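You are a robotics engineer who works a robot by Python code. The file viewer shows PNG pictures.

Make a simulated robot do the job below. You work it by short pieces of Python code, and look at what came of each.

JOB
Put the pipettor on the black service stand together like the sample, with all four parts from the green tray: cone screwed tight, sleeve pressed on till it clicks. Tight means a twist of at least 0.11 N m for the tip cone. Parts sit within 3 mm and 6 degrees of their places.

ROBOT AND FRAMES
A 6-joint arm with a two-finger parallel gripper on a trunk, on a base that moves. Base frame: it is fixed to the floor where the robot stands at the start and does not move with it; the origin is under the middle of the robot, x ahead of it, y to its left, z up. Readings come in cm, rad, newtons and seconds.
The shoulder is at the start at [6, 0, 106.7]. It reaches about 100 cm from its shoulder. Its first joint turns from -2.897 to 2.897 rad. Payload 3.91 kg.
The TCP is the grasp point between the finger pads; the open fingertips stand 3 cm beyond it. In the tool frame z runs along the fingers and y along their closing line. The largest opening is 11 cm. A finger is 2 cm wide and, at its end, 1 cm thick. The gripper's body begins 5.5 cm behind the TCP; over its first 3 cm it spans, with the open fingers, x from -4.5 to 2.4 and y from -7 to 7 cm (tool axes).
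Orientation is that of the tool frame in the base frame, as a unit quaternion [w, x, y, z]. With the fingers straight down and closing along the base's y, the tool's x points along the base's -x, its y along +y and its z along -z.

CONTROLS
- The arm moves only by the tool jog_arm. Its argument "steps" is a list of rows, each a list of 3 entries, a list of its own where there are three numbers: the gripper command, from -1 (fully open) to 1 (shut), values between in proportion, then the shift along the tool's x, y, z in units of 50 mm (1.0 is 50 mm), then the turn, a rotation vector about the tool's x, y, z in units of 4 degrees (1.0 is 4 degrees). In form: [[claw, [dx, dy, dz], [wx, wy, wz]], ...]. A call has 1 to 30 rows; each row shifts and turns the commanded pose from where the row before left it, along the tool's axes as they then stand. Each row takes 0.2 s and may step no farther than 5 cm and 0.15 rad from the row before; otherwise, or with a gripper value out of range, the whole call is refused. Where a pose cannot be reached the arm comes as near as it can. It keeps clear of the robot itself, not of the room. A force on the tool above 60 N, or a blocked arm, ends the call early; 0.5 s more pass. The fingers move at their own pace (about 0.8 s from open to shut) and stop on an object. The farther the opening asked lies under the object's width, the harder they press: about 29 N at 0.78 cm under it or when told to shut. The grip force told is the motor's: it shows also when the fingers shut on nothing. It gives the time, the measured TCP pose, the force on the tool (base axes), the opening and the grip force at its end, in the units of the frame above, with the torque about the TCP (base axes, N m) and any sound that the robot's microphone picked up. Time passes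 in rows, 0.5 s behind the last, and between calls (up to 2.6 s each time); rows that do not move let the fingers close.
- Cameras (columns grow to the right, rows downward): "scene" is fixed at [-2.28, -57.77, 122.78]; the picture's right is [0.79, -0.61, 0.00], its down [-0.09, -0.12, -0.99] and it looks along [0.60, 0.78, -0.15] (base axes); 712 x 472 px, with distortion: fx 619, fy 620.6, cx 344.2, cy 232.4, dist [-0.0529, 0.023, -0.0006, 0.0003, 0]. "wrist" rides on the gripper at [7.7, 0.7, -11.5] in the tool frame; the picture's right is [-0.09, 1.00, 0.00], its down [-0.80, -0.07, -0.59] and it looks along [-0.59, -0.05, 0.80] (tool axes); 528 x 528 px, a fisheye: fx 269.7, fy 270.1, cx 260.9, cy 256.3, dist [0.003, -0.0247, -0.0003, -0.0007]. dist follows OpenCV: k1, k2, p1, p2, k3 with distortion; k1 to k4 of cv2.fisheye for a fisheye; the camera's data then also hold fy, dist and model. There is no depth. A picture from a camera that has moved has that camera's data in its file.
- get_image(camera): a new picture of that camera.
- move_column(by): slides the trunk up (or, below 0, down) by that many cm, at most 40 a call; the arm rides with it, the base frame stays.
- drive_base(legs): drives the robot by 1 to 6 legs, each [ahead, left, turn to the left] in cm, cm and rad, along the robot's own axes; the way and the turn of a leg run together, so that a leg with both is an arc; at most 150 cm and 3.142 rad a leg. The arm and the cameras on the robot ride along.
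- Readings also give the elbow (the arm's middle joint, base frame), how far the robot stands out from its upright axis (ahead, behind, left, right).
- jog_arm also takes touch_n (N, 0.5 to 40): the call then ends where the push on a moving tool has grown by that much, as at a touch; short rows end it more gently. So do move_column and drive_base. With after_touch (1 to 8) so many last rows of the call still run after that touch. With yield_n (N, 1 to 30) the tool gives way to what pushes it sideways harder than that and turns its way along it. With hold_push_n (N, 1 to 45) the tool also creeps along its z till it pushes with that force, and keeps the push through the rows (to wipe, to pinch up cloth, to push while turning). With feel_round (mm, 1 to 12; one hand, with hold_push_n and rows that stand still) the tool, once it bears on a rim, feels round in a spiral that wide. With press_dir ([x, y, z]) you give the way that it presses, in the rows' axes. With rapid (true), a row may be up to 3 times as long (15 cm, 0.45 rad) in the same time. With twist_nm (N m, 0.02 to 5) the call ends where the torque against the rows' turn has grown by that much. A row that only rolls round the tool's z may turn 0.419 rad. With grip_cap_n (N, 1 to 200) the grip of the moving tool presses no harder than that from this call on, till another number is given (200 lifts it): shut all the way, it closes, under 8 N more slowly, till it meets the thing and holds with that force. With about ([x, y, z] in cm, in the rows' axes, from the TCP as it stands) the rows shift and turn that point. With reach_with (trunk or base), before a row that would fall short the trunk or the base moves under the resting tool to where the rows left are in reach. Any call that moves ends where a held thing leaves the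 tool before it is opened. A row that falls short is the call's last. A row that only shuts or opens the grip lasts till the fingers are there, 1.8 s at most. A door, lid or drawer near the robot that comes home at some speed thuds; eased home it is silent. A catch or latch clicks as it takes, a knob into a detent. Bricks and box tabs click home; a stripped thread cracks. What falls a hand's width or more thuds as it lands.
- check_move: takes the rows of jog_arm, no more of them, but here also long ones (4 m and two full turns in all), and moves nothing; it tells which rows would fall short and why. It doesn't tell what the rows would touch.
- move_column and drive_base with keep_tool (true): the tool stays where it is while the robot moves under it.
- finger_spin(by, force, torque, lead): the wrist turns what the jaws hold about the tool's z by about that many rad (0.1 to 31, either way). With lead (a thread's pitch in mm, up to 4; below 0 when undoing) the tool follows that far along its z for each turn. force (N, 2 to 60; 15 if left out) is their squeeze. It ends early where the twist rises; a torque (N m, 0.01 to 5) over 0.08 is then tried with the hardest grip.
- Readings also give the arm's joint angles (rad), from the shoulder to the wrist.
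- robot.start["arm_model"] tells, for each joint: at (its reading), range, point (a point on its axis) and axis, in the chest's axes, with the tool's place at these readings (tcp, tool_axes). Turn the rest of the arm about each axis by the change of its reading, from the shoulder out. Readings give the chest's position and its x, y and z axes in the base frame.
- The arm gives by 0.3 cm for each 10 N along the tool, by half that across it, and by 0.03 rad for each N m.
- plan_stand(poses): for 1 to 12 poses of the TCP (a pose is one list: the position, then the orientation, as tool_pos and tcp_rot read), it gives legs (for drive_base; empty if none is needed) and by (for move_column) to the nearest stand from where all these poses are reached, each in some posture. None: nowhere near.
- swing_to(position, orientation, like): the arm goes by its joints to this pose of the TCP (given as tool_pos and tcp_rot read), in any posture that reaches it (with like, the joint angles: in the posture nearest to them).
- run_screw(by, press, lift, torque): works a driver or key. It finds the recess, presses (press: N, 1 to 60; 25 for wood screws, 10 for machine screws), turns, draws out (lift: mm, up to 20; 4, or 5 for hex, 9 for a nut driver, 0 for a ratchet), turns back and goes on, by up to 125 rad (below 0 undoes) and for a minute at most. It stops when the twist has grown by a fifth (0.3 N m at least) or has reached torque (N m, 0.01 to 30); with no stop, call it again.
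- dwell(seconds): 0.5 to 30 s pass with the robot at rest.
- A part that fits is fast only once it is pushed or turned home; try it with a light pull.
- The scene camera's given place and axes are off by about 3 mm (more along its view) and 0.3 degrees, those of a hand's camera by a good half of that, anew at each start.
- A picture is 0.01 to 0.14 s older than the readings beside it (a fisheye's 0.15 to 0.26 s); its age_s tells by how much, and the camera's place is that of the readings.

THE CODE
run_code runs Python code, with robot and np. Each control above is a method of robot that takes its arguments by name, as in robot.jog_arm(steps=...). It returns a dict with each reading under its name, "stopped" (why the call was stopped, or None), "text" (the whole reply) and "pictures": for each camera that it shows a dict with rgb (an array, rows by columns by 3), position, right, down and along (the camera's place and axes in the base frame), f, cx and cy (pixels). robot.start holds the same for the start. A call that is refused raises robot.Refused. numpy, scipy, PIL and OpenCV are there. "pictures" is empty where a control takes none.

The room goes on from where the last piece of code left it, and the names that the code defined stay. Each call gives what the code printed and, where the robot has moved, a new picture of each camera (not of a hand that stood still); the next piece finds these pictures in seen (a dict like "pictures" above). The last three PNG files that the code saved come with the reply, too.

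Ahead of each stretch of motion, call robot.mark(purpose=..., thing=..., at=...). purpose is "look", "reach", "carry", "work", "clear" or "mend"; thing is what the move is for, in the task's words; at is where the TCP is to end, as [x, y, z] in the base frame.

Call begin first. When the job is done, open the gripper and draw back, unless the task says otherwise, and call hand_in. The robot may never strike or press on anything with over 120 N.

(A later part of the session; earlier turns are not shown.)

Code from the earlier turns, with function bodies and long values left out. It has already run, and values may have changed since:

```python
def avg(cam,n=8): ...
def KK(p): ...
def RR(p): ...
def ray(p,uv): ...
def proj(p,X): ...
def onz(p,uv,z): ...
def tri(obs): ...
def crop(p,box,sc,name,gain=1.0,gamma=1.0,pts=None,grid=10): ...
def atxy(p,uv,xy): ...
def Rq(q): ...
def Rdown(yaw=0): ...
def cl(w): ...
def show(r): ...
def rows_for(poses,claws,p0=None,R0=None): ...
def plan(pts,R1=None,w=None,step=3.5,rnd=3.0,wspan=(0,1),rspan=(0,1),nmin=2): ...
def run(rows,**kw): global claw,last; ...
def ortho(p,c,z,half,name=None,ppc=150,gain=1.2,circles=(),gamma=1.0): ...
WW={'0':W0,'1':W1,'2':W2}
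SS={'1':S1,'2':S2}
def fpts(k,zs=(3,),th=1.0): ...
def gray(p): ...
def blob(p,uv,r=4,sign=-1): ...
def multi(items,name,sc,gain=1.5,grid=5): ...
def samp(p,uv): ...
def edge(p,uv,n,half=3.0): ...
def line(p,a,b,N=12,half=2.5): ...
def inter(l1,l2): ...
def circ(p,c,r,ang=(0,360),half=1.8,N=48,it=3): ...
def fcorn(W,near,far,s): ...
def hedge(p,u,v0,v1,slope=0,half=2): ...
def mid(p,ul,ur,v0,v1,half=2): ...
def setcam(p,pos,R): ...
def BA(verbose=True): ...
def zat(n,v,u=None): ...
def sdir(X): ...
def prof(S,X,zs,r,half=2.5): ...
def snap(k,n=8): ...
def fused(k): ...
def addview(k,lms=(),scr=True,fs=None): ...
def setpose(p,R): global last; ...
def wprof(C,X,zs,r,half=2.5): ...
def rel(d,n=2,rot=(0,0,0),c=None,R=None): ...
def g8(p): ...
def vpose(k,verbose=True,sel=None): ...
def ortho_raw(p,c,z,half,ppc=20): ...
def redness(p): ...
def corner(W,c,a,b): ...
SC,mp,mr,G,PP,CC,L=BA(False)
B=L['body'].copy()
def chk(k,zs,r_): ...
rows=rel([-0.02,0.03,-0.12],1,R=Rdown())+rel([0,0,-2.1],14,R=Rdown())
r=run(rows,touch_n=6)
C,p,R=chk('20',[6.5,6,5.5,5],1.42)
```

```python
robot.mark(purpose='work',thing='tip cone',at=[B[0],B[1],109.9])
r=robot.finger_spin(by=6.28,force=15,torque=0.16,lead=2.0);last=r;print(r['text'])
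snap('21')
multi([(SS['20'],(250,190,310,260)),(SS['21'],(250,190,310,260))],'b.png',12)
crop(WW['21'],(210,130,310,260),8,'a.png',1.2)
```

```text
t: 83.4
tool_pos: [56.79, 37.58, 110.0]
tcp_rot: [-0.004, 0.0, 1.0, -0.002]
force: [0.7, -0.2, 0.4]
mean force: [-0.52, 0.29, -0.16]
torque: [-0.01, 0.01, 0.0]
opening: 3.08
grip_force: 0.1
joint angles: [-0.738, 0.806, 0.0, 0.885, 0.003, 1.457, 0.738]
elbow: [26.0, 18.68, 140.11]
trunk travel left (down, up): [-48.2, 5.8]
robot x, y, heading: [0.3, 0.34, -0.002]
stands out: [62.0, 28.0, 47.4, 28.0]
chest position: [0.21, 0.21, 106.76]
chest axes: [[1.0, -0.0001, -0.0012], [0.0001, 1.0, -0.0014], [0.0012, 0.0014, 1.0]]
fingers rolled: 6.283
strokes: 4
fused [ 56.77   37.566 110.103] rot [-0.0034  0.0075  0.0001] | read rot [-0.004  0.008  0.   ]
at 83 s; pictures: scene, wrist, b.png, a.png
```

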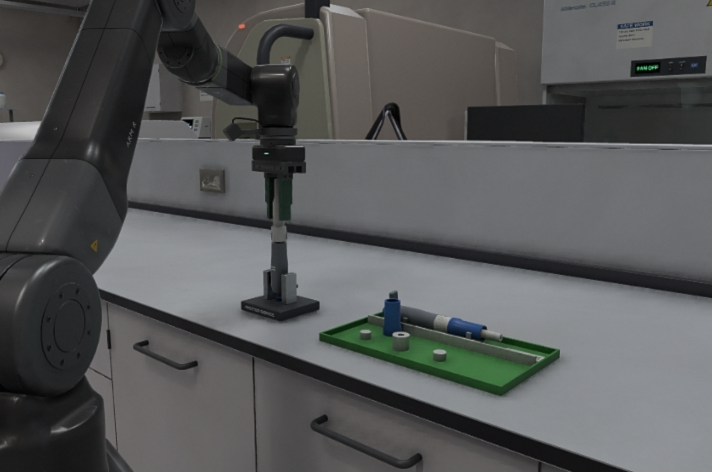

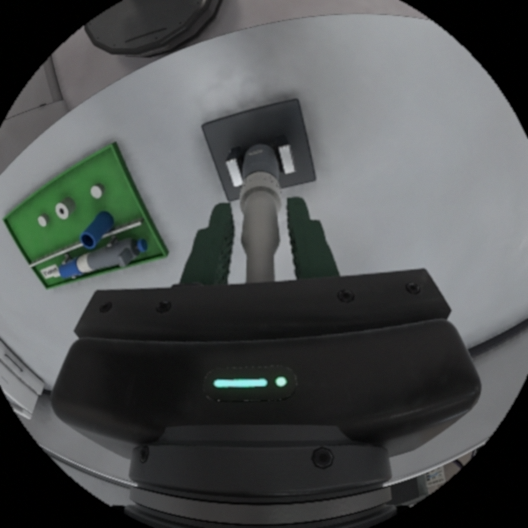

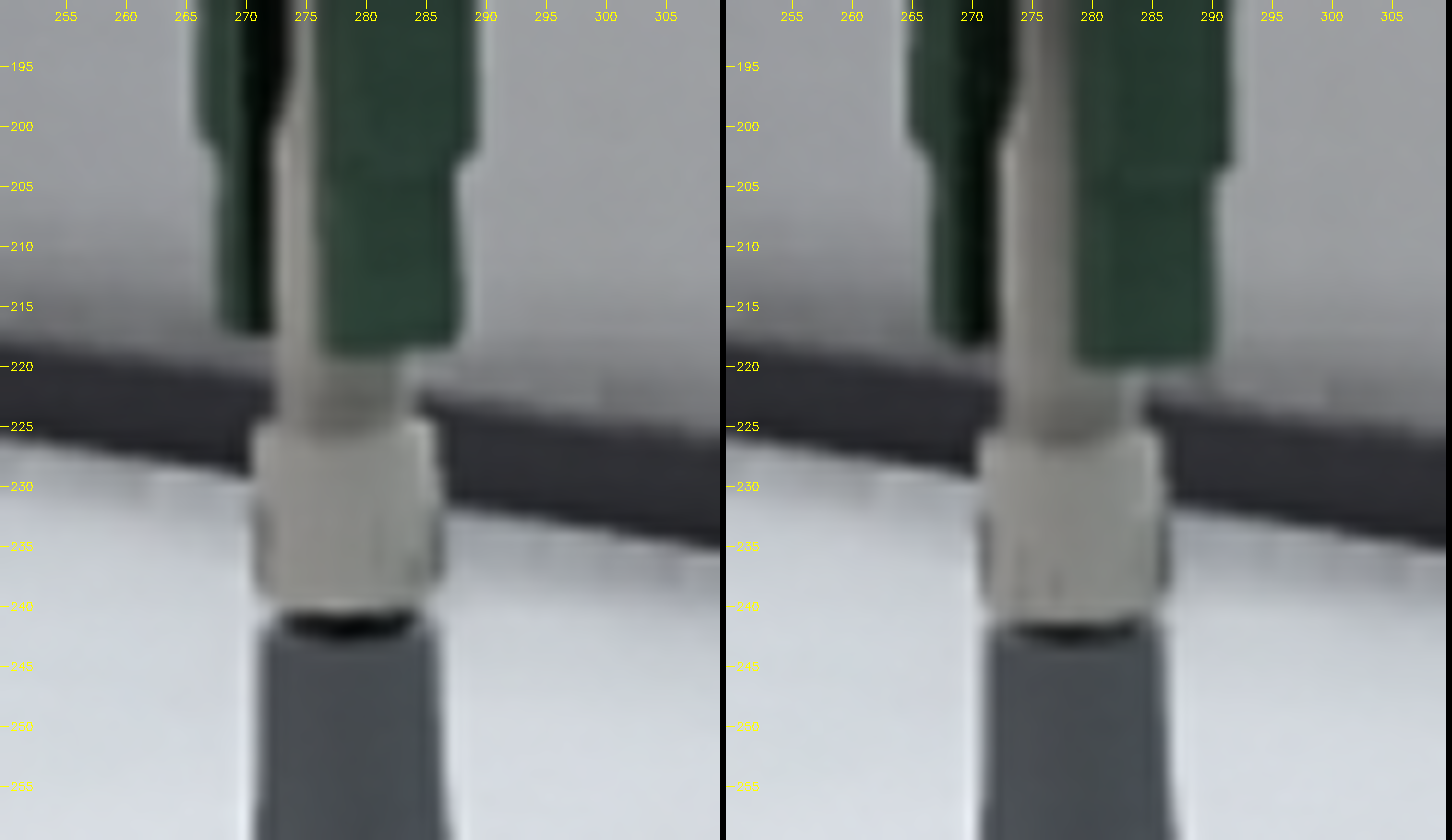

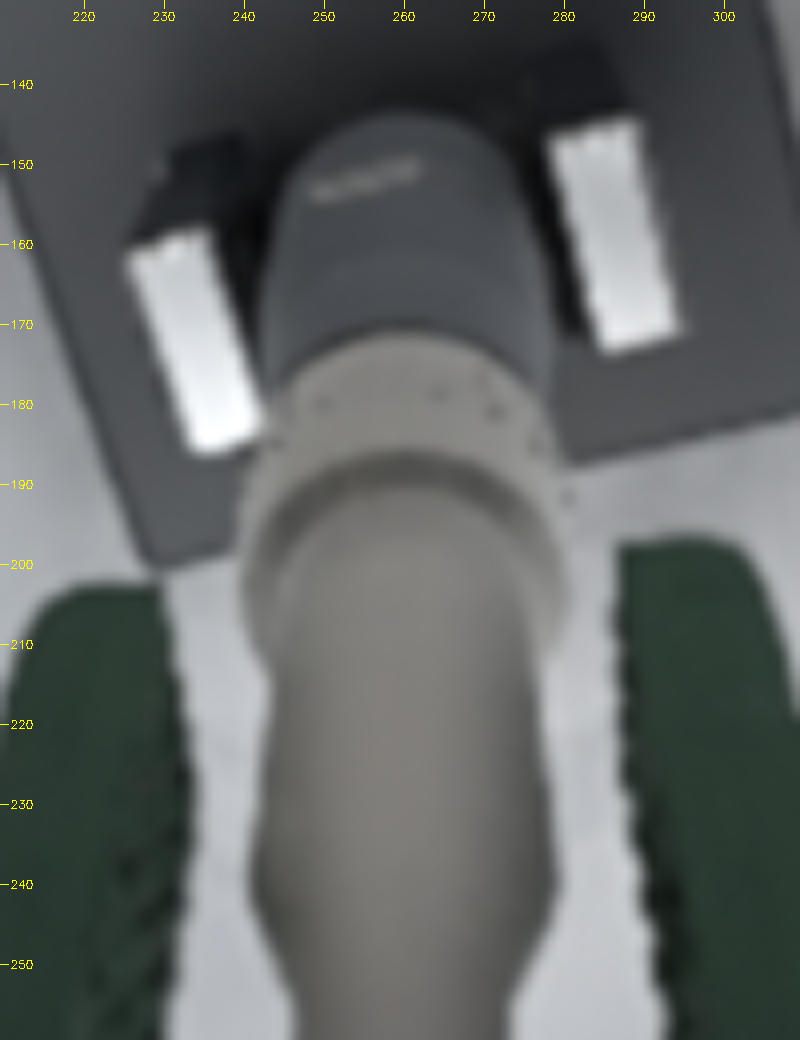

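```python
def nutedge(k): return np.mean([edge(SS[k],(u,241),(0,1),1.8)[0][1] for u in(276,277,278,279,280,281)])
print(nutedge('20'),nutedge('21'))
r=robot.finger_spin(by=18.8,force=15,torque=0.16,lead=1.5);last=r;print(r['text'])
snap('22');print(nutedge('22'))
multi([(SS['21'],(235,190,325,325)),(SS['22'],(235,190,325,325))],'b.png',8)
crop(WW['22'],(210,130,310,260),8,'a.png',1.2)
```

```text
240.59624571176505 241.38866560124347
t: 120.4
tool_pos: [56.91, 37.68, 109.8]
tcp_rot: [-0.01, -0.536, 0.844, -0.004]
force: [-0.9, -0.4, 0.1]
mean force: [-0.08, 0.29, 0.08]
torque: [-0.02, -0.02, -0.01]
opening: 3.12
grip_force: 0.1
joint angles: [-0.742, 0.817, 0.0, 0.878, -0.005, 1.466, -0.389]
elbow: [26.53, 18.86, 139.93]
trunk travel left (down, up): [-48.2, 5.8]
robot x, y, heading: [0.3, 0.34, -0.002]
stands out: [63.0, 28.0, 47.8, 28.0]
chest position: [0.21, 0.21, 106.76]
chest axes: [[1.0, -0.0001, -0.0012], [0.0001, 1.0, -0.0014], [0.0012, 0.0014, 1.0]]
fingers rolled: 12.427
strokes: 7
stopped: the twist at the wrist rose to the torque asked for
fused [ 56.87   37.692 109.838] rot [-0.0096  0.0204  1.1315] | read rot [-0.0084  0.0211  1.1316]
243.08147074805174
at 120 s; pictures: scene, wrist, b.png, a.png
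```

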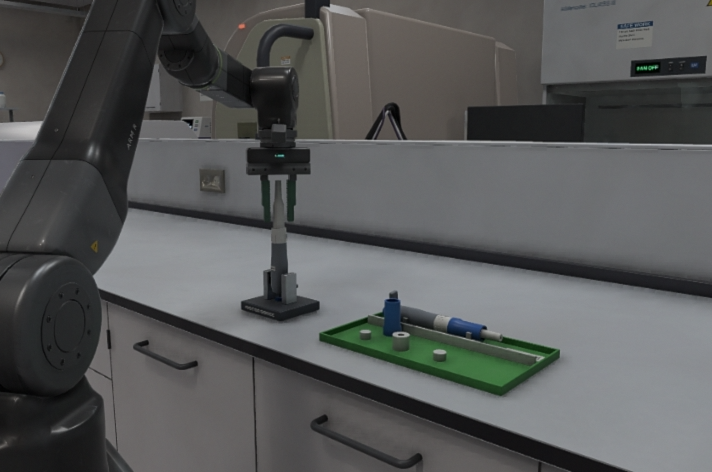

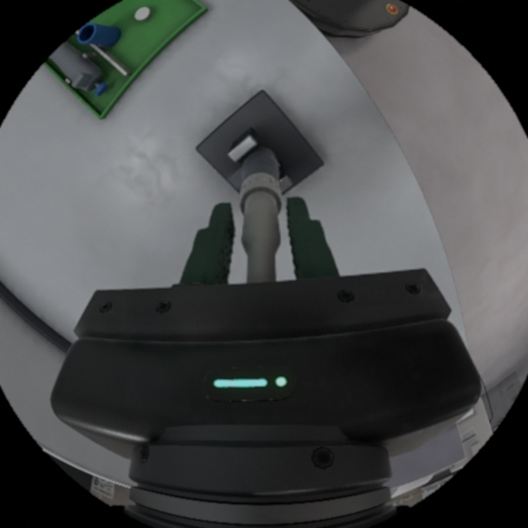

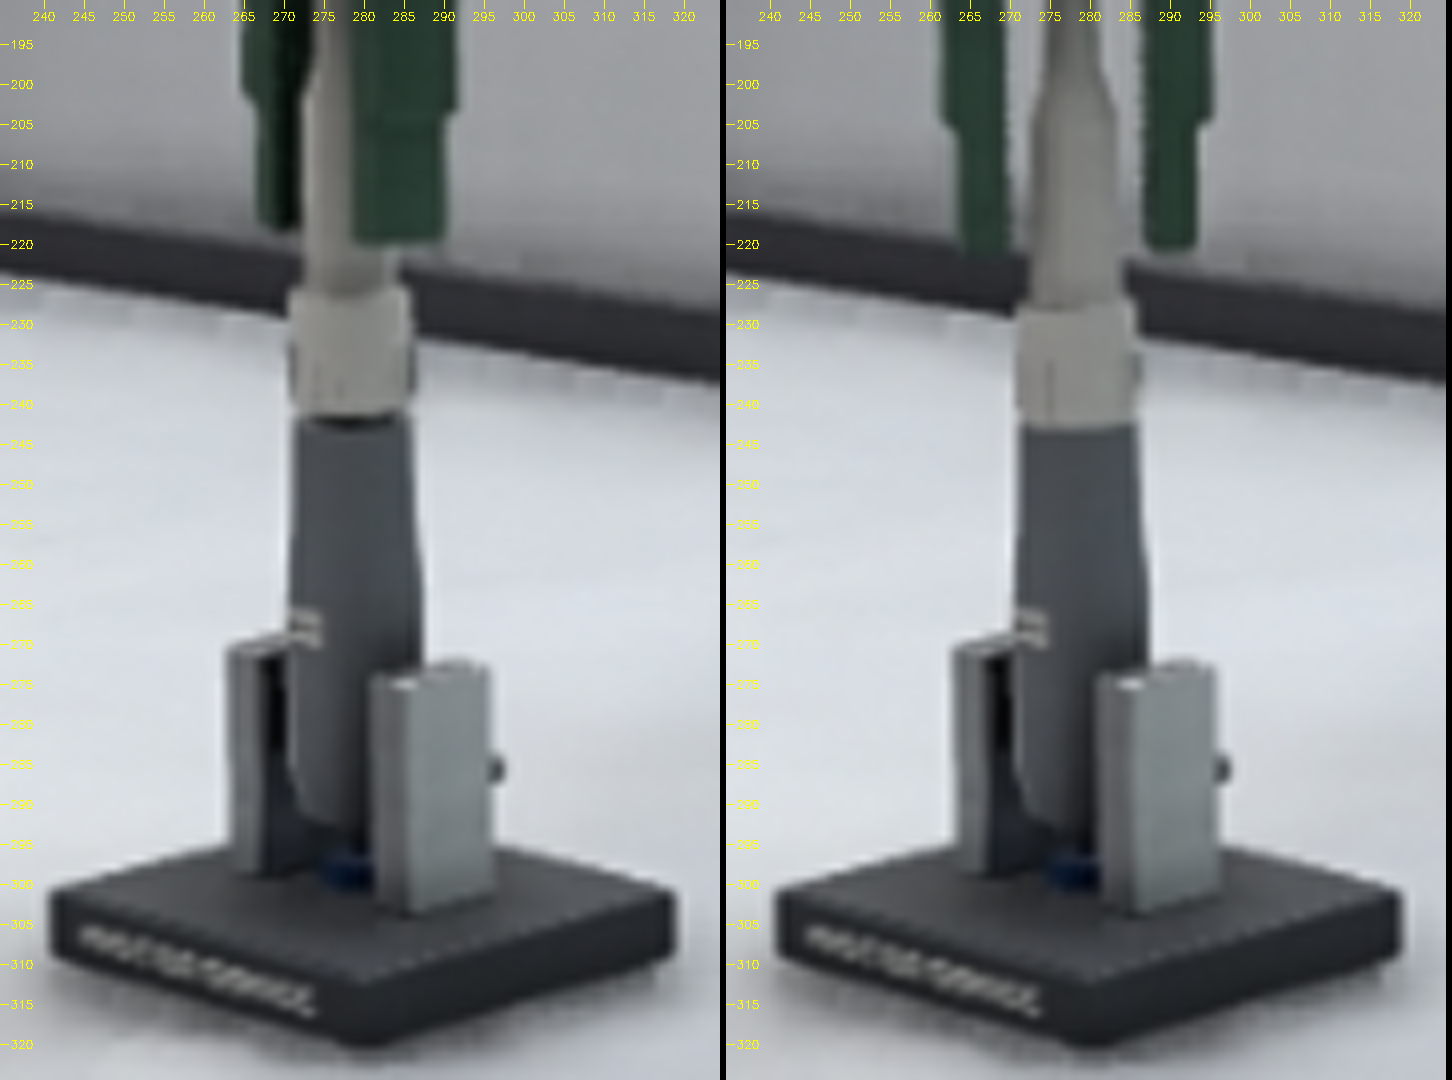

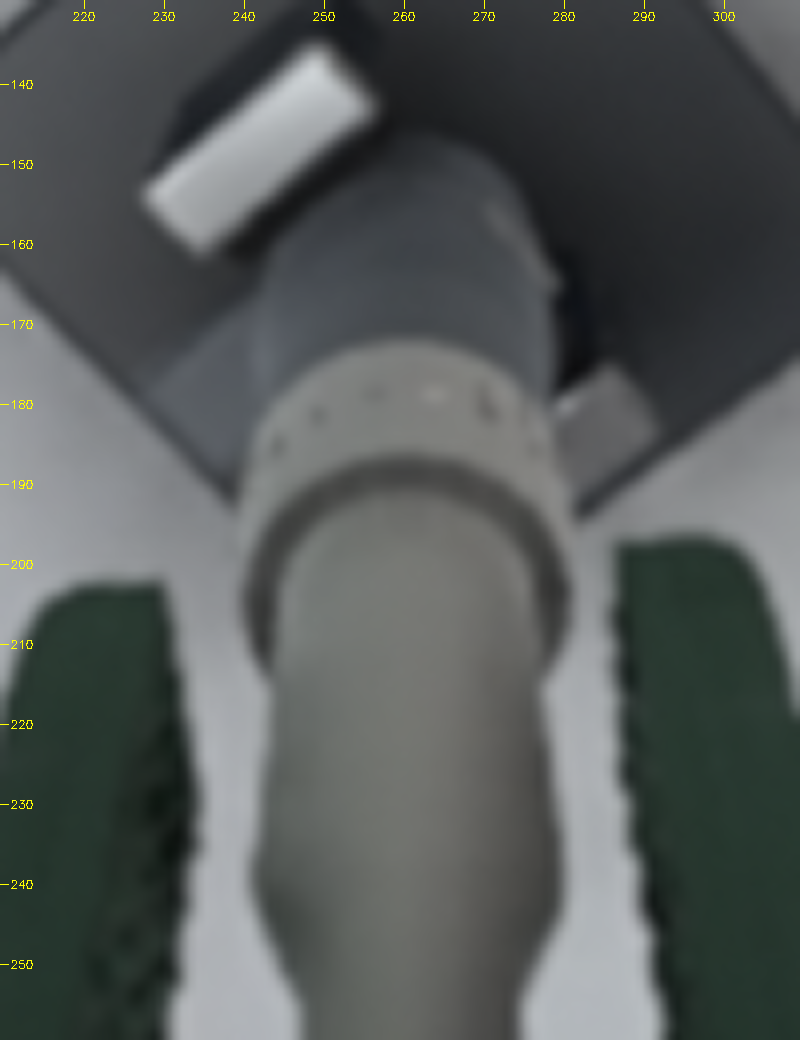

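```python
setpose(*fused('22'));p=np.array(last['tool_pos']);SL=L['sleeve'].copy();claw=cl(3.12)
print('cone tip',zat('body',edge(SS['22'],(278,181),(0,1),3)[0][1]),'nut top',zat('body',227.3))
print(prof(SS['22'],SL,np.arange(95.8,90.6,-.5),1.2).round(2).tolist())
robot.mark(purpose='clear',thing='tip cone',at=[p[0],p[1],119])
rows=plan([(p[0]-.05,p[1]-.05,122),(61,22.5,114),(SL[0],SL[1],106),(SL[0],SL[1],99.8)],Rdown(0),w=3.6,step=3.2,rnd=3,rspan=(.24,.85),wspan=(.2,.3))
print(len(rows),robot.check_move(steps=rows)['text'])
robot.mark(purpose='reach',thing='blue sleeve',at=[SL[0],SL[1],95.8])
r=run(rows)
C=snap('23');p,R=fused('23')
c=circ(C,SL,.97,half=2);print(c,R.inv().apply(c[0]-p))
print('gap',prof(SS['23'],SL,[98,99,100,101],.85).round(3).tolist())
crop(C,(200,140,320,270),8,'a.png',1.4,pts=proj(C,[SL]))
multi([(SS['23'],(255,170,305,260)),(SS['23'],(355,255,425,345))],'b.png',11)
```

```text
cone tip 114.25 nut top 105.67
[[95.8, 0.01, 2.5], [95.3, 0.01, 2.52], [94.8, -0.07, 2.62], [94.3, -0.18, 2.8], [93.8, 0.0, 2.72], [93.3, 0.06, 2.6], [92.8, 0.04, 2.62], [92.3, 0.18, 2.89], [91.8, 0.06, 2.81], [91.3, 0.05, 3.01], [90.8, -0.36, 2.17]]
19 every row is in reach
{'stopped': None, 't': 125.3, 'tool_pos': [63.26, 13.97, 99.73], 'tcp_rot': [0.0, -0.001, 1.0, 0.002], 'force': [-0.4, -0.1, -0.3], 'torque': [0.03, 0.02, -0.04], 'opening': 3.63, 'grip_force': 0.1, 'joint angles': [-0.349, 0.813, 0.0, 1.185, 0.003, 1.143, 0.347]}
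fused [63.326 14.012 99.737] rot [0.0026 0.0005 0.0019] | read rot [0.004 0.    0.002]
(array([63.53907422, 14.06296117, 96.09018739]), np.float64(0.9547271600529627), array([260.47473813, 211.82835398]), np.float64(0.09918941995351646)) [-0.21551048  0.04100952  3.64679493]
gap [[98.0, 0.014, 1.098], [99.0, 0.029, 1.149], [100.0, 0.024, 1.129], [101.0, 0.036, 1.177]]
at 125 s; pictures: scene, wrist, a.png, b.png
```

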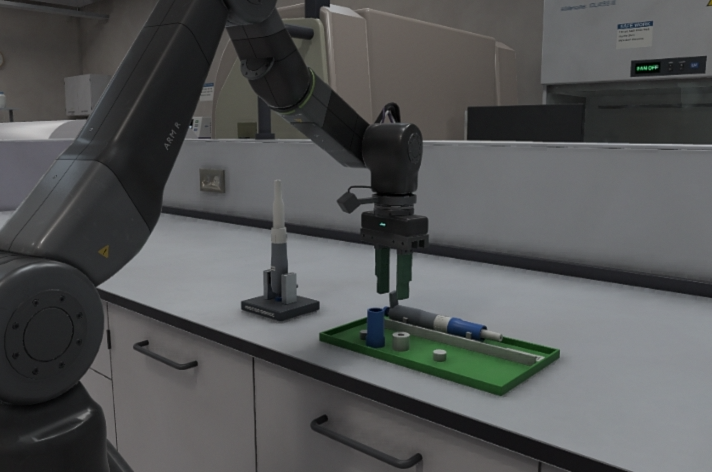

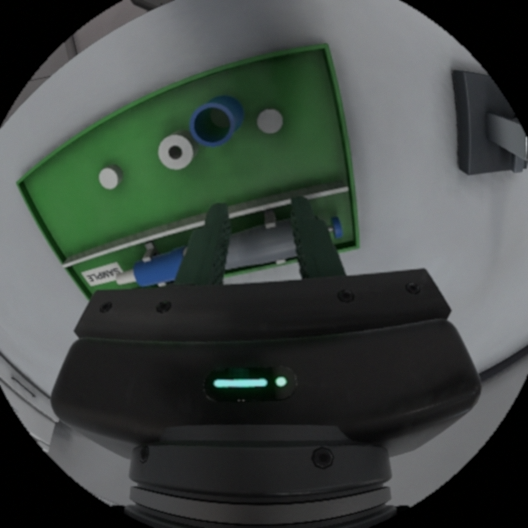

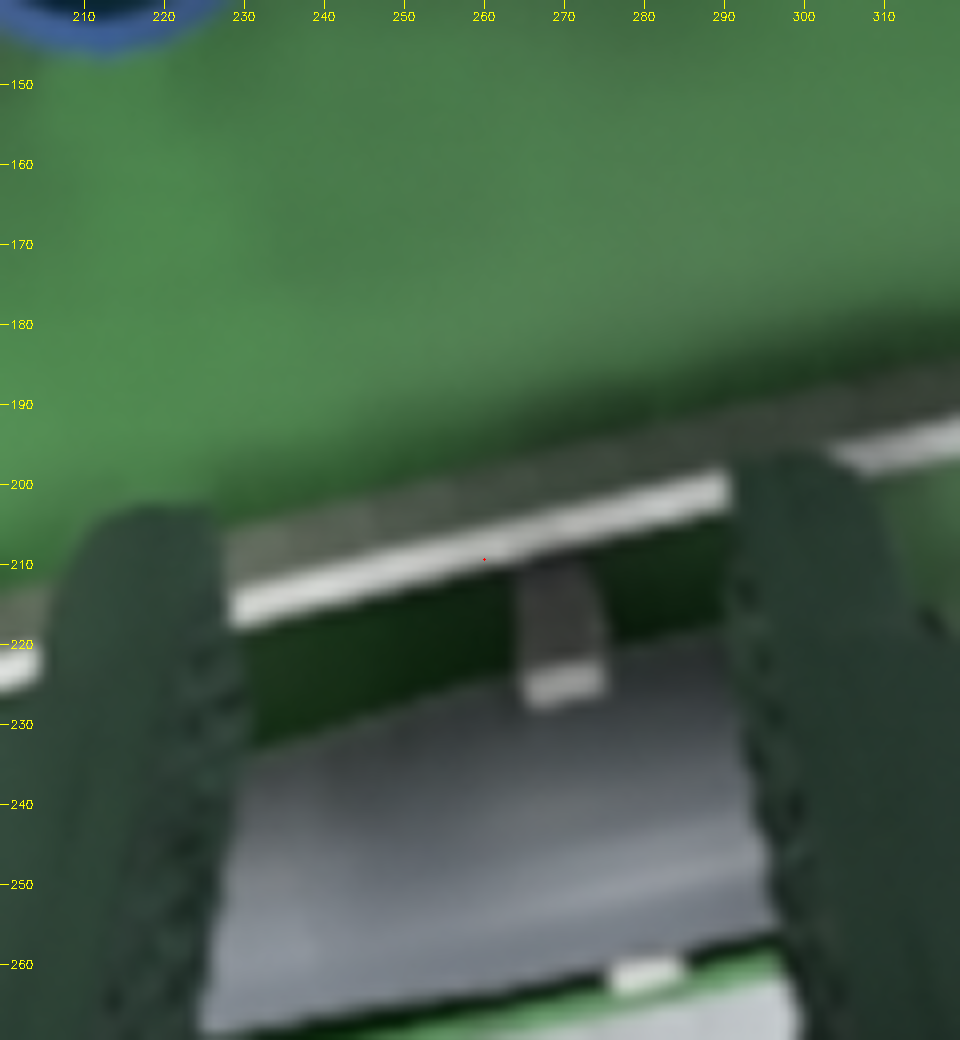

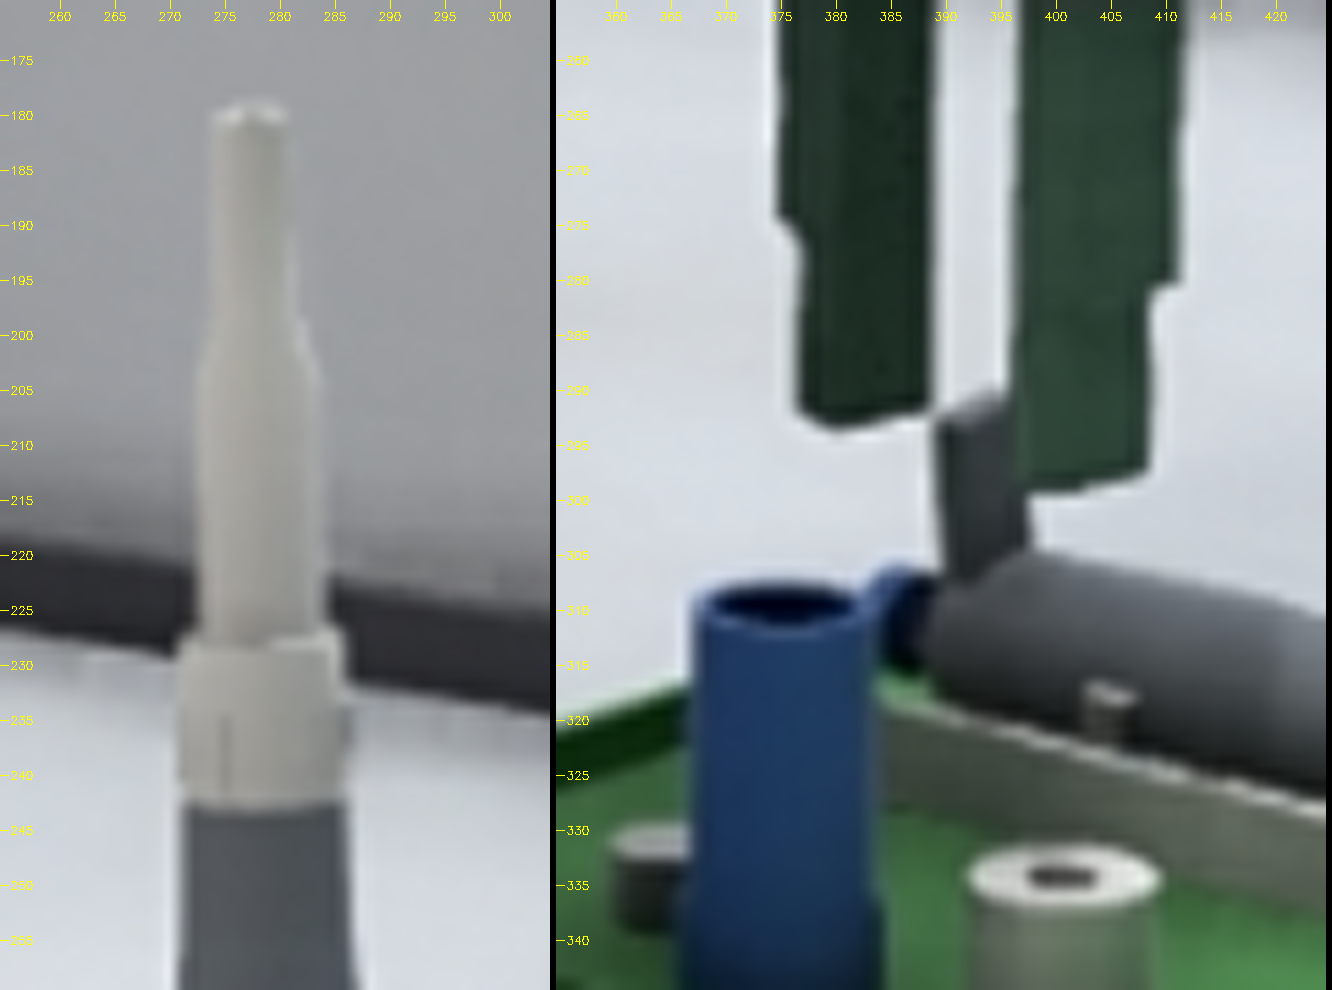

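```python
C=CC['23'];X,e=tri([(SC,(375.3,309.5)),(C,(212.5,124))]);print(X,e)
c=circ(C,[X[0],X[1],96.09],.97,half=2);print(c);print(circ(C,[X[0],X[1],96.09],1.22,(-120,60),half=2))
print('ref holder',circ(C,L['hold'],1.3),L['hold'],'ped',circ(C,L['ped'],.9),L['ped'])
Sx=avg('scene',6);print('moved since?',np.abs(Sx['rgb']-SS['23']['rgb'])[300:350,360:390].mean())
X,e=tri([(SC,(375.3,309.5)),(C,c[2])]);print(X,e)
print(prof(Sx,X,np.arange(95.8,90.6,-.5),1.28).round(2).tolist())
ortho(C,X,96.09,5,'a.png',ppc=90,gain=1.5,circles=[(c[0][0],c[0][1],.97)]);
multi([(SS['22'],(345,280,425,360)),(Sx,(345,280,425,360))],'b.png',9)
```

```text
[57.8691829  11.85682757 95.97563007] [array([-0.44,  0.09]), array([-0.63,  1.05])]
(array([57.82417025, 11.86161413, 96.09      ]), np.float64(1.0022884412317923), array([211.50569805, 124.57903743]), np.float64(0.005255016566935883))
(array([57.83061178, 11.85482064, 96.09      ]), np.float64(1.271958972636487), array([211.40078679, 124.70653658]), np.float64(0.004688641867248443))
ref holder (array([59.81427722,  8.31078171, 92.68428089]), np.float64(1.3052601704131541), array([174.82459678, 152.01590059]), np.float64(0.006059378424058322)) [59.77929225  8.11266039 92.68428089] ped (array([58.57525729, 15.1407628 , 91.64269146]), np.float64(0.8965701148983635), array([269.55559631, 120.83838333]), np.float64(0.011322415708050499)) [58.54178699 14.96373046 91.64269146]
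moved since? 0.3229166666666666
[57.8704296  11.81706403 95.99018293] [array([-0.27,  0.06]), array([-0.38,  0.63])]
[[95.8, 0.07, 2.64], [95.3, 0.07, 2.63], [94.8, -0.03, 2.62], [94.3, -0.07, 2.59], [93.8, -0.17, 2.8], [93.3, 0.01, 2.46], [92.8, 0.0, 2.51], [92.3, 0.01, 2.51], [91.8, -0.04, 2.83], [91.3, 0.0, 2.95], [90.8, 0.02, 2.91]]
at 125 s; pictures: a.png, b.png
```

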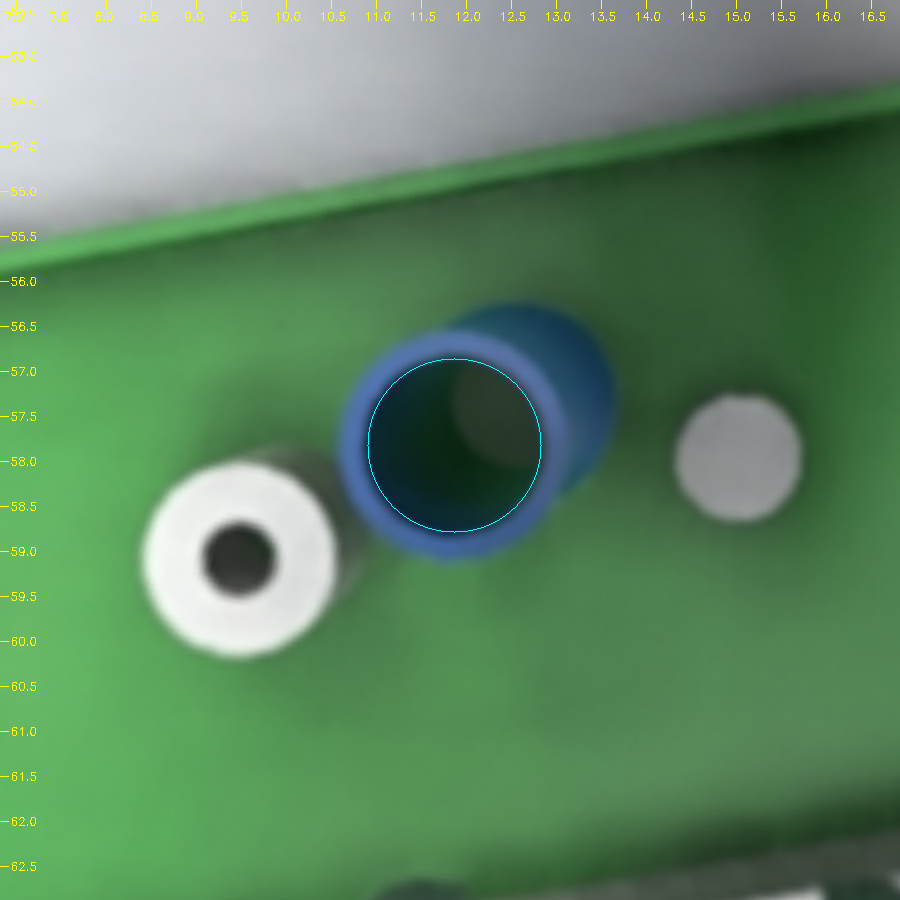

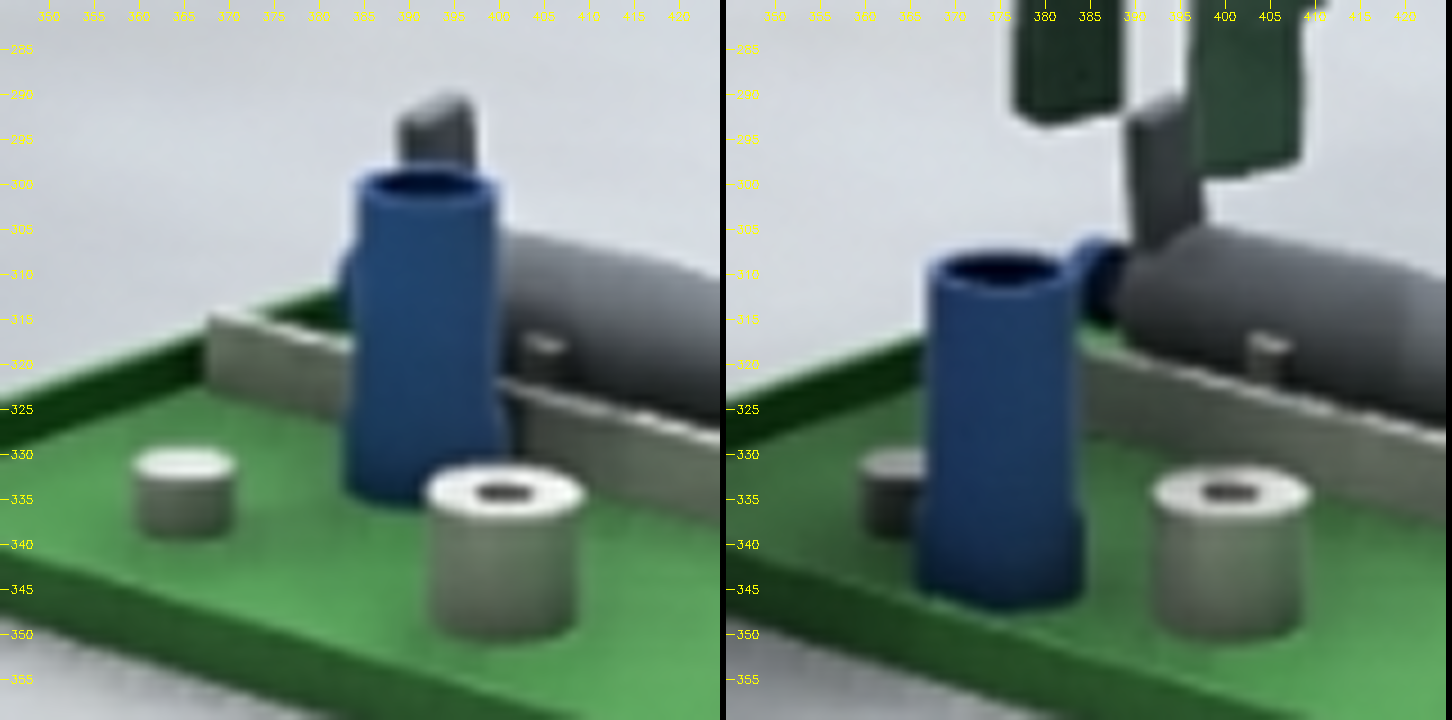

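```python
SL=np.array([57.79,11.69,96.09])
setpose(*fused('23'))
robot.mark(purpose='reach',thing='blue sleeve',at=[SL[0],SL[1],96.1])
r=run(plan([(59,12.3,101),(57.85,11.86,99.6)],Rdown(0),w=4.0,step=1.8,rnd=2))
C=snap('24');p,R=fused('24')
c=circ(C,SL,1.0,half=2.5);t=R.inv().apply(c[0]-p);print(c,t)
print('gap',prof(SS['24'],SL,[98,99,100,101],.75).round(3).tolist(),'sleeve',prof(SS['24'],SL,[95.8,93.3,92.8,91.3],1.28).round(3).tolist())
crop(C,(200,140,320,270),8,'a.png',1.4,pts=proj(C,[SL]))
multi([(SS['24'],(340,265,410,355))],'b.png',11)
```

```text
{'stopped': None, 't': 126.9, 'tool_pos': [57.98, 11.93, 99.58], 'tcp_rot': [0.001, -0.001, 1.0, 0.002], 'force': [0.6, -0.1, -0.4], 'torque': [0.0, 0.04, -0.01], 'opening': 4.0, 'grip_force': 0.2, 'joint angles': [-0.346, 0.707, 0.0, 1.391, 0.002, 1.04, 0.342]}
fused [57.983 11.908 99.639] rot [0.0029 0.0001 0.0017] | read rot [ 0.004 -0.002  0.002]
(array([57.7595997 , 11.80094136, 96.09      ]), np.float64(0.9950994151140745), array([257.28646589, 206.42444977]), np.float64(0.0057054511110628025)) [ 0.22362786 -0.11693209  3.54840443]
gap [[98.0, 0.095, 1.351], [99.0, 0.11, 1.32], [100.0, 0.112, 1.332], [101.0, 0.104, 1.328]] sleeve [[95.8, 0.028, 2.6], [93.3, -0.027, 2.458], [92.8, -0.008, 2.526], [91.3, -0.011, 2.926]]
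at 127 s; pictures: scene, wrist, a.png, b.png
```

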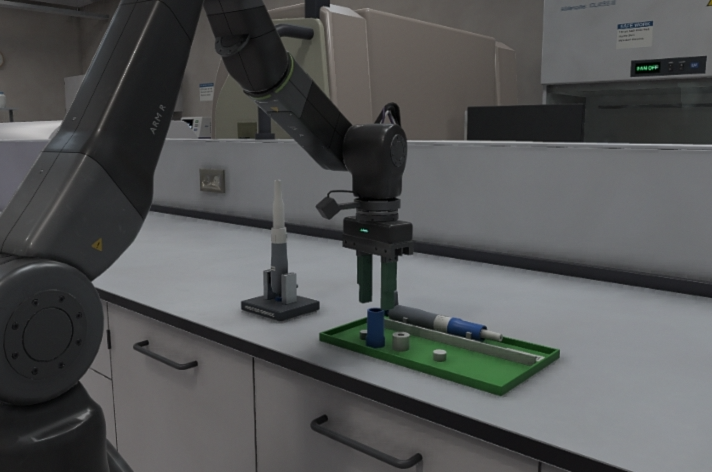

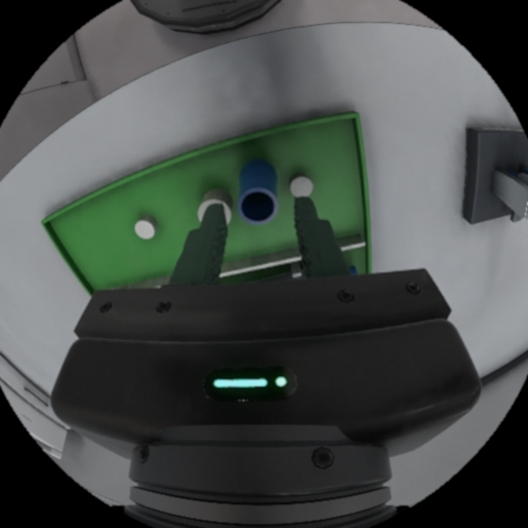

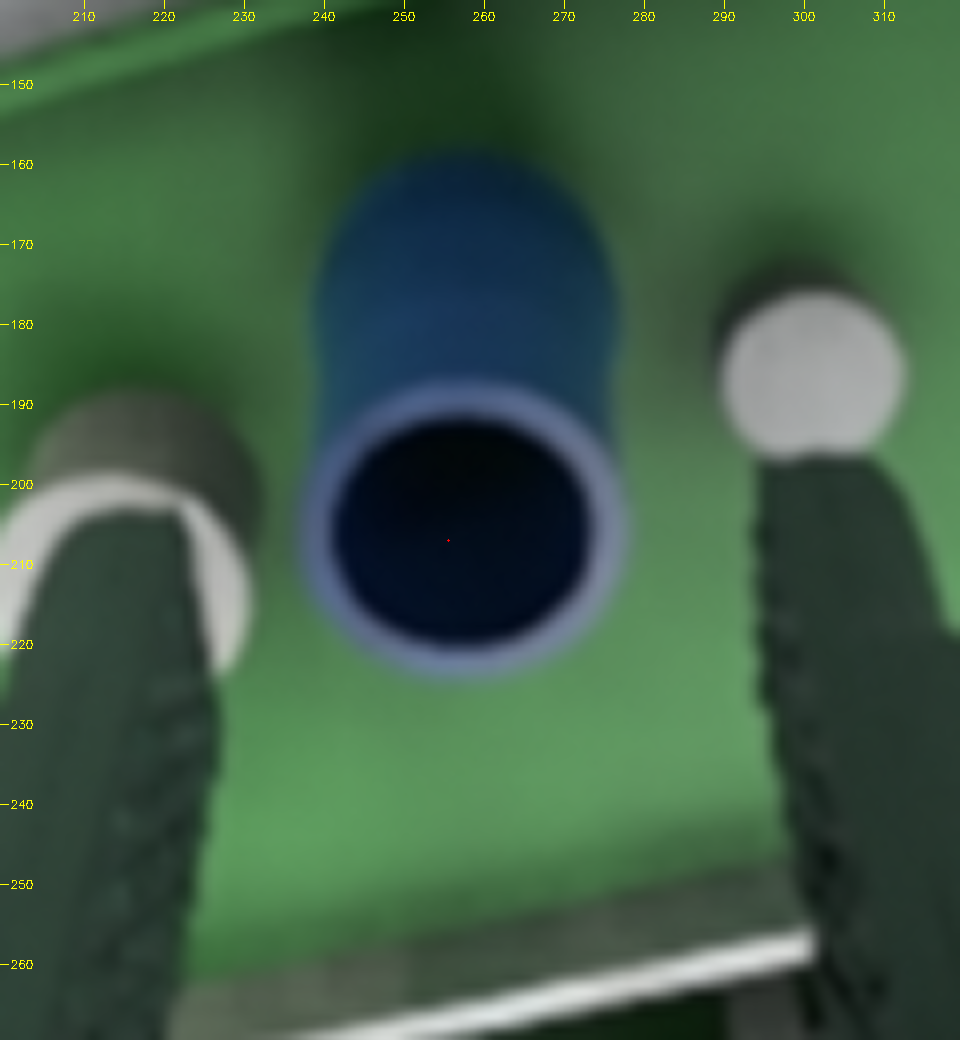

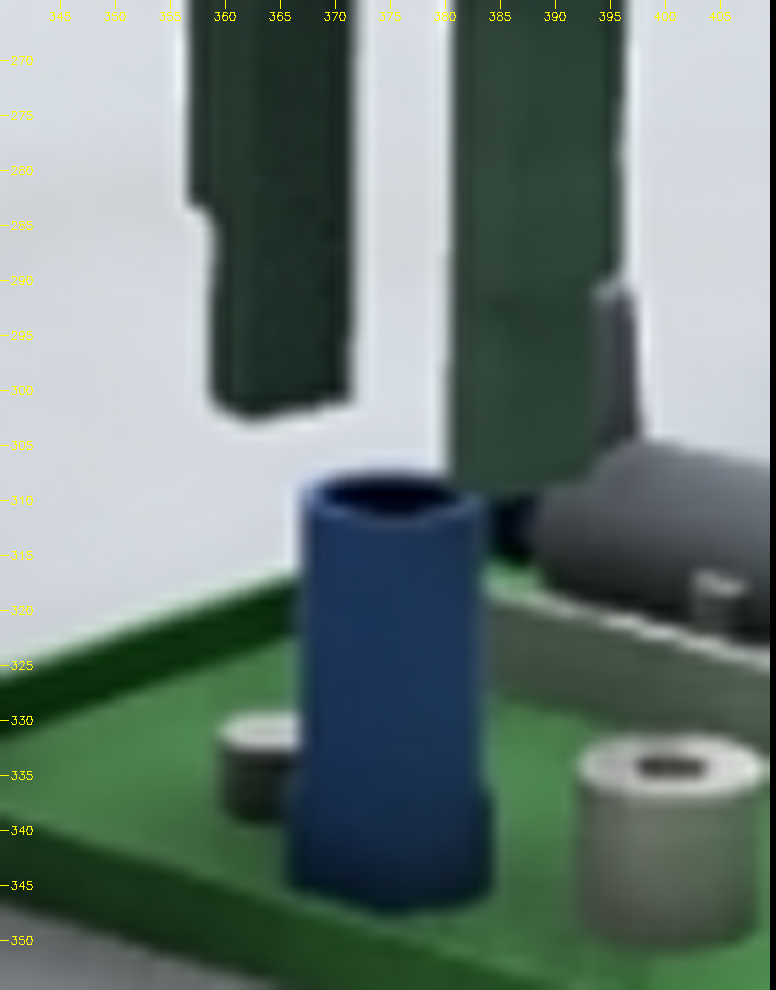

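```python
rows=rel([-0.19,-0.09,-1.2],2,R=Rdown(),c=cl(3.6))+rel([0,0,-1.8],2,R=Rdown(),c=cl(3.6))+rel([0,0,-.5],2,R=Rdown(),c=cl(3.6))
r=run(rows)
C=snap('25');p,R=fused('25')
c=circ(C,SL,1.0,half=3);t=R.inv().apply(c[0]-p);print(c,t)
if c[3]<.03 and abs(t[0])<.25 and abs(t[1])<.25:
    r=run([[1,[0,0,0],[0,0,0]]],grip_cap_n=200)
    C=snap('26');p,R=fused('26');c=circ(C,SL,1.0,half=3);slT=R.inv().apply(c[0]-p);print(c,slT)
crop(C,(200,160,320,290),8,'a.png',1.4)
```

```text
{'stopped': None, 't': 128.4, 'tool_pos': [57.6, 11.78, 96.0], 'tcp_rot': [0.0, -0.001, 1.0, 0.002], 'force': [0.4, 0.5, 0.5], 'torque': [0.02, -0.03, 0.01], 'opening': 3.59, 'grip_force': 0.0, 'joint angles': [-0.346, 0.757, 0.0, 1.426, 0.002, 0.958, 0.342]}
fused [57.651 11.794 96.018] rot [0.001  0.0005 0.0007] | read rot [0.004 0.    0.002]
(array([57.5486379 , 11.75450724, 96.09      ]), np.float64(0.9855280524380765), array([258.47332592, 240.26561075]), np.float64(0.006005027905177516)) [ 0.10209013 -0.03915033 -0.07214183]
{'stopped': None, 't': 129.2, 'tool_pos': [57.65, 11.75, 96.02], 'tcp_rot': [0.0, -0.001, 1.0, 0.001], 'force': [0.2, 0.5, 0.6], 'mean force': [0.14, -0.02, 0.04], 'torque': [0.02, -0.04, 0.02], 'opening': 2.46, 'grip_force': 28.9, 'joint angles': [-0.346, 0.757, 0.0, 1.424, 0.002, 0.962, 0.342]}
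fused [57.685 11.794 96.078] rot [0.0018 0.0015 0.0011] | read rot [0.002 0.    0.002]
(array([57.65223095, 11.79650597, 96.09      ]), np.float64(1.0025457859062452), array([259.42345344, 240.70372702]), np.float64(0.025823844228046244)) [ 0.03230572  0.00228689 -0.01158852]
at 129 s; pictures: scene, wrist, a.png
```

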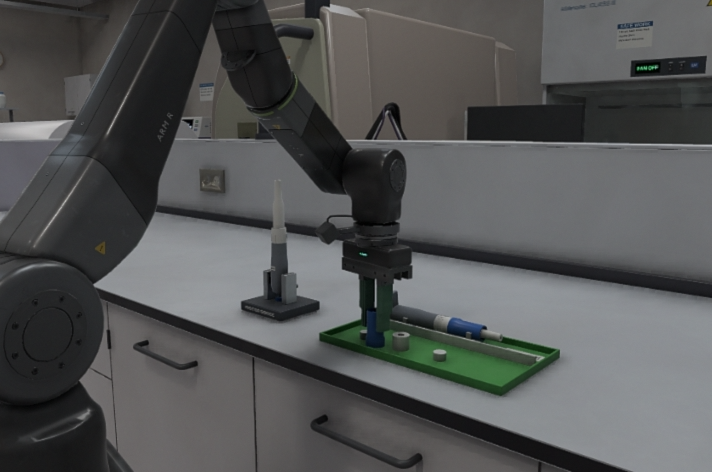

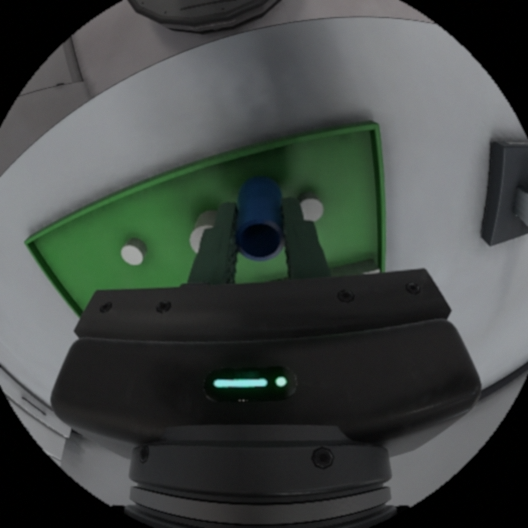

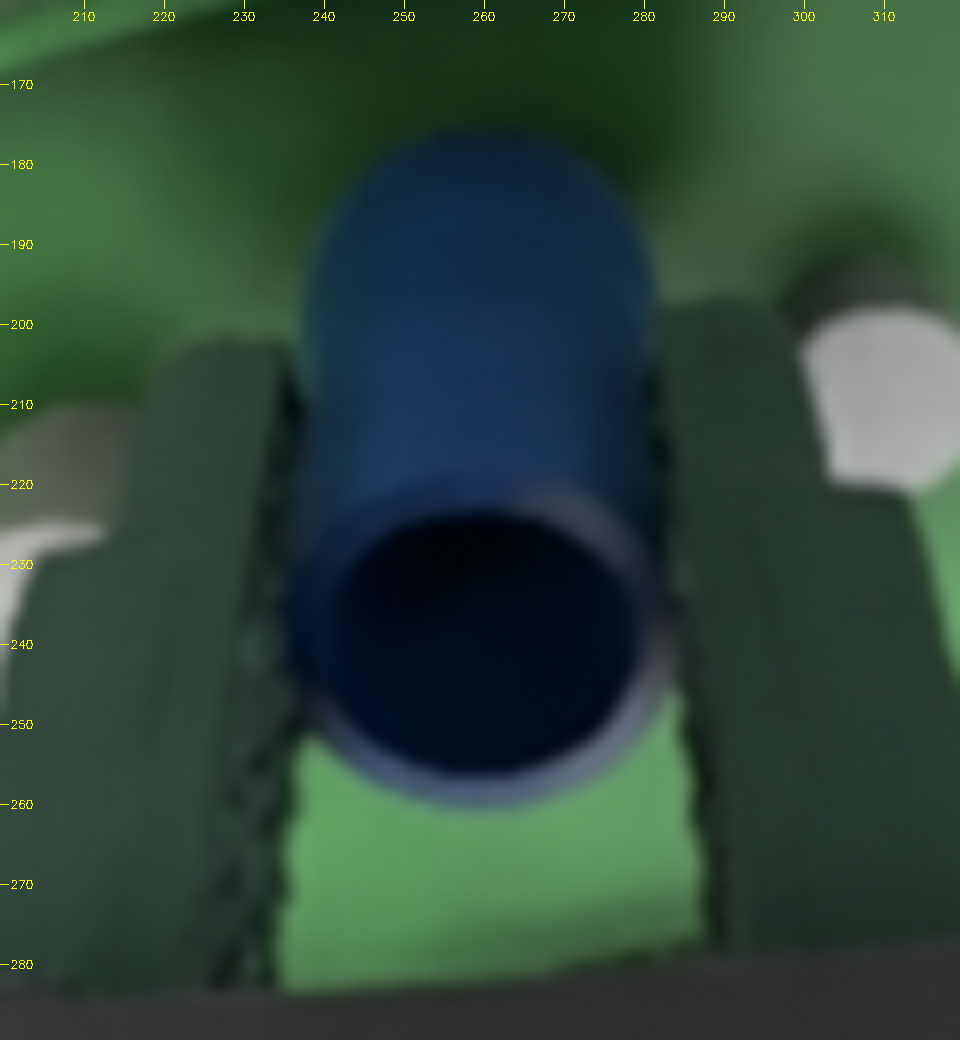

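```python
setpose(*fused('26'));p=np.array(last['tool_pos'])
robot.mark(purpose='carry',thing='blue sleeve',at=[B[0],B[1],111.5])
tx,ty=B[0]+.0,B[1]+.05
rows=plan([(p[0],p[1],106),(57.2,25,119.5),(tx,ty,124),(tx,ty,120.8)],Rdown(0),step=3.0,rnd=3)
print(robot.check_move(steps=rows)['text'])
r=run(rows)
C,p,R=chk('27',[5.2,4.8,3.8,3.4],1.35)
print('bottom',p+R.apply([0,0,5.6]),B)
crop(C,(210,130,310,270),7,'a.png',1.3)
crop(SS['27'],(250,135,310,235),10,'b.png',1.5)
```

```text
every row is in reach
{'stopped': None, 't': 133.4, 'tool_pos': [56.58, 37.55, 120.71], 'tcp_rot': [0.001, -0.001, 1.0, -0.003], 'force': [-0.8, -0.4, 0.1], 'torque': [0.02, 0.01, -0.04], 'opening': 2.46, 'grip_force': 28.5, 'joint angles': [-0.744, 0.763, 0.0, 0.668, -0.005, 1.709, 0.74]}
fused [ 56.624  37.553 120.685] rot [-0.0046 -0.0035  0.0024] | read rot [-0.006 -0.002  0.002]
visual [ 56.547  37.528 120.731] [-0.0021  0.0019  0.0031] minus fused [-0.077 -0.025  0.045] [0, 1, 3, 4, 5, 6, 7, 8, 9, 10, 11] rms 0.25
part [[115.531, -0.019, 2.916], [115.931, -0.015, 2.913], [116.931, -0.023, 2.562], [117.331, -0.022, 2.559]] fingers [[118.331, -0.007, 3.983], [119.131, -0.008, 3.977], [119.931, -0.031, 3.834], [121.731, 0.348, 3.805], [122.731, 0.352, 3.791], [123.731, 0.355, 3.829]]
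bottom [ 56.53619681  37.51592386 115.13074872] [ 56.69325828  37.43183209 104.24066546]
at 133 s; pictures: scene, wrist, a.png, b.png
```

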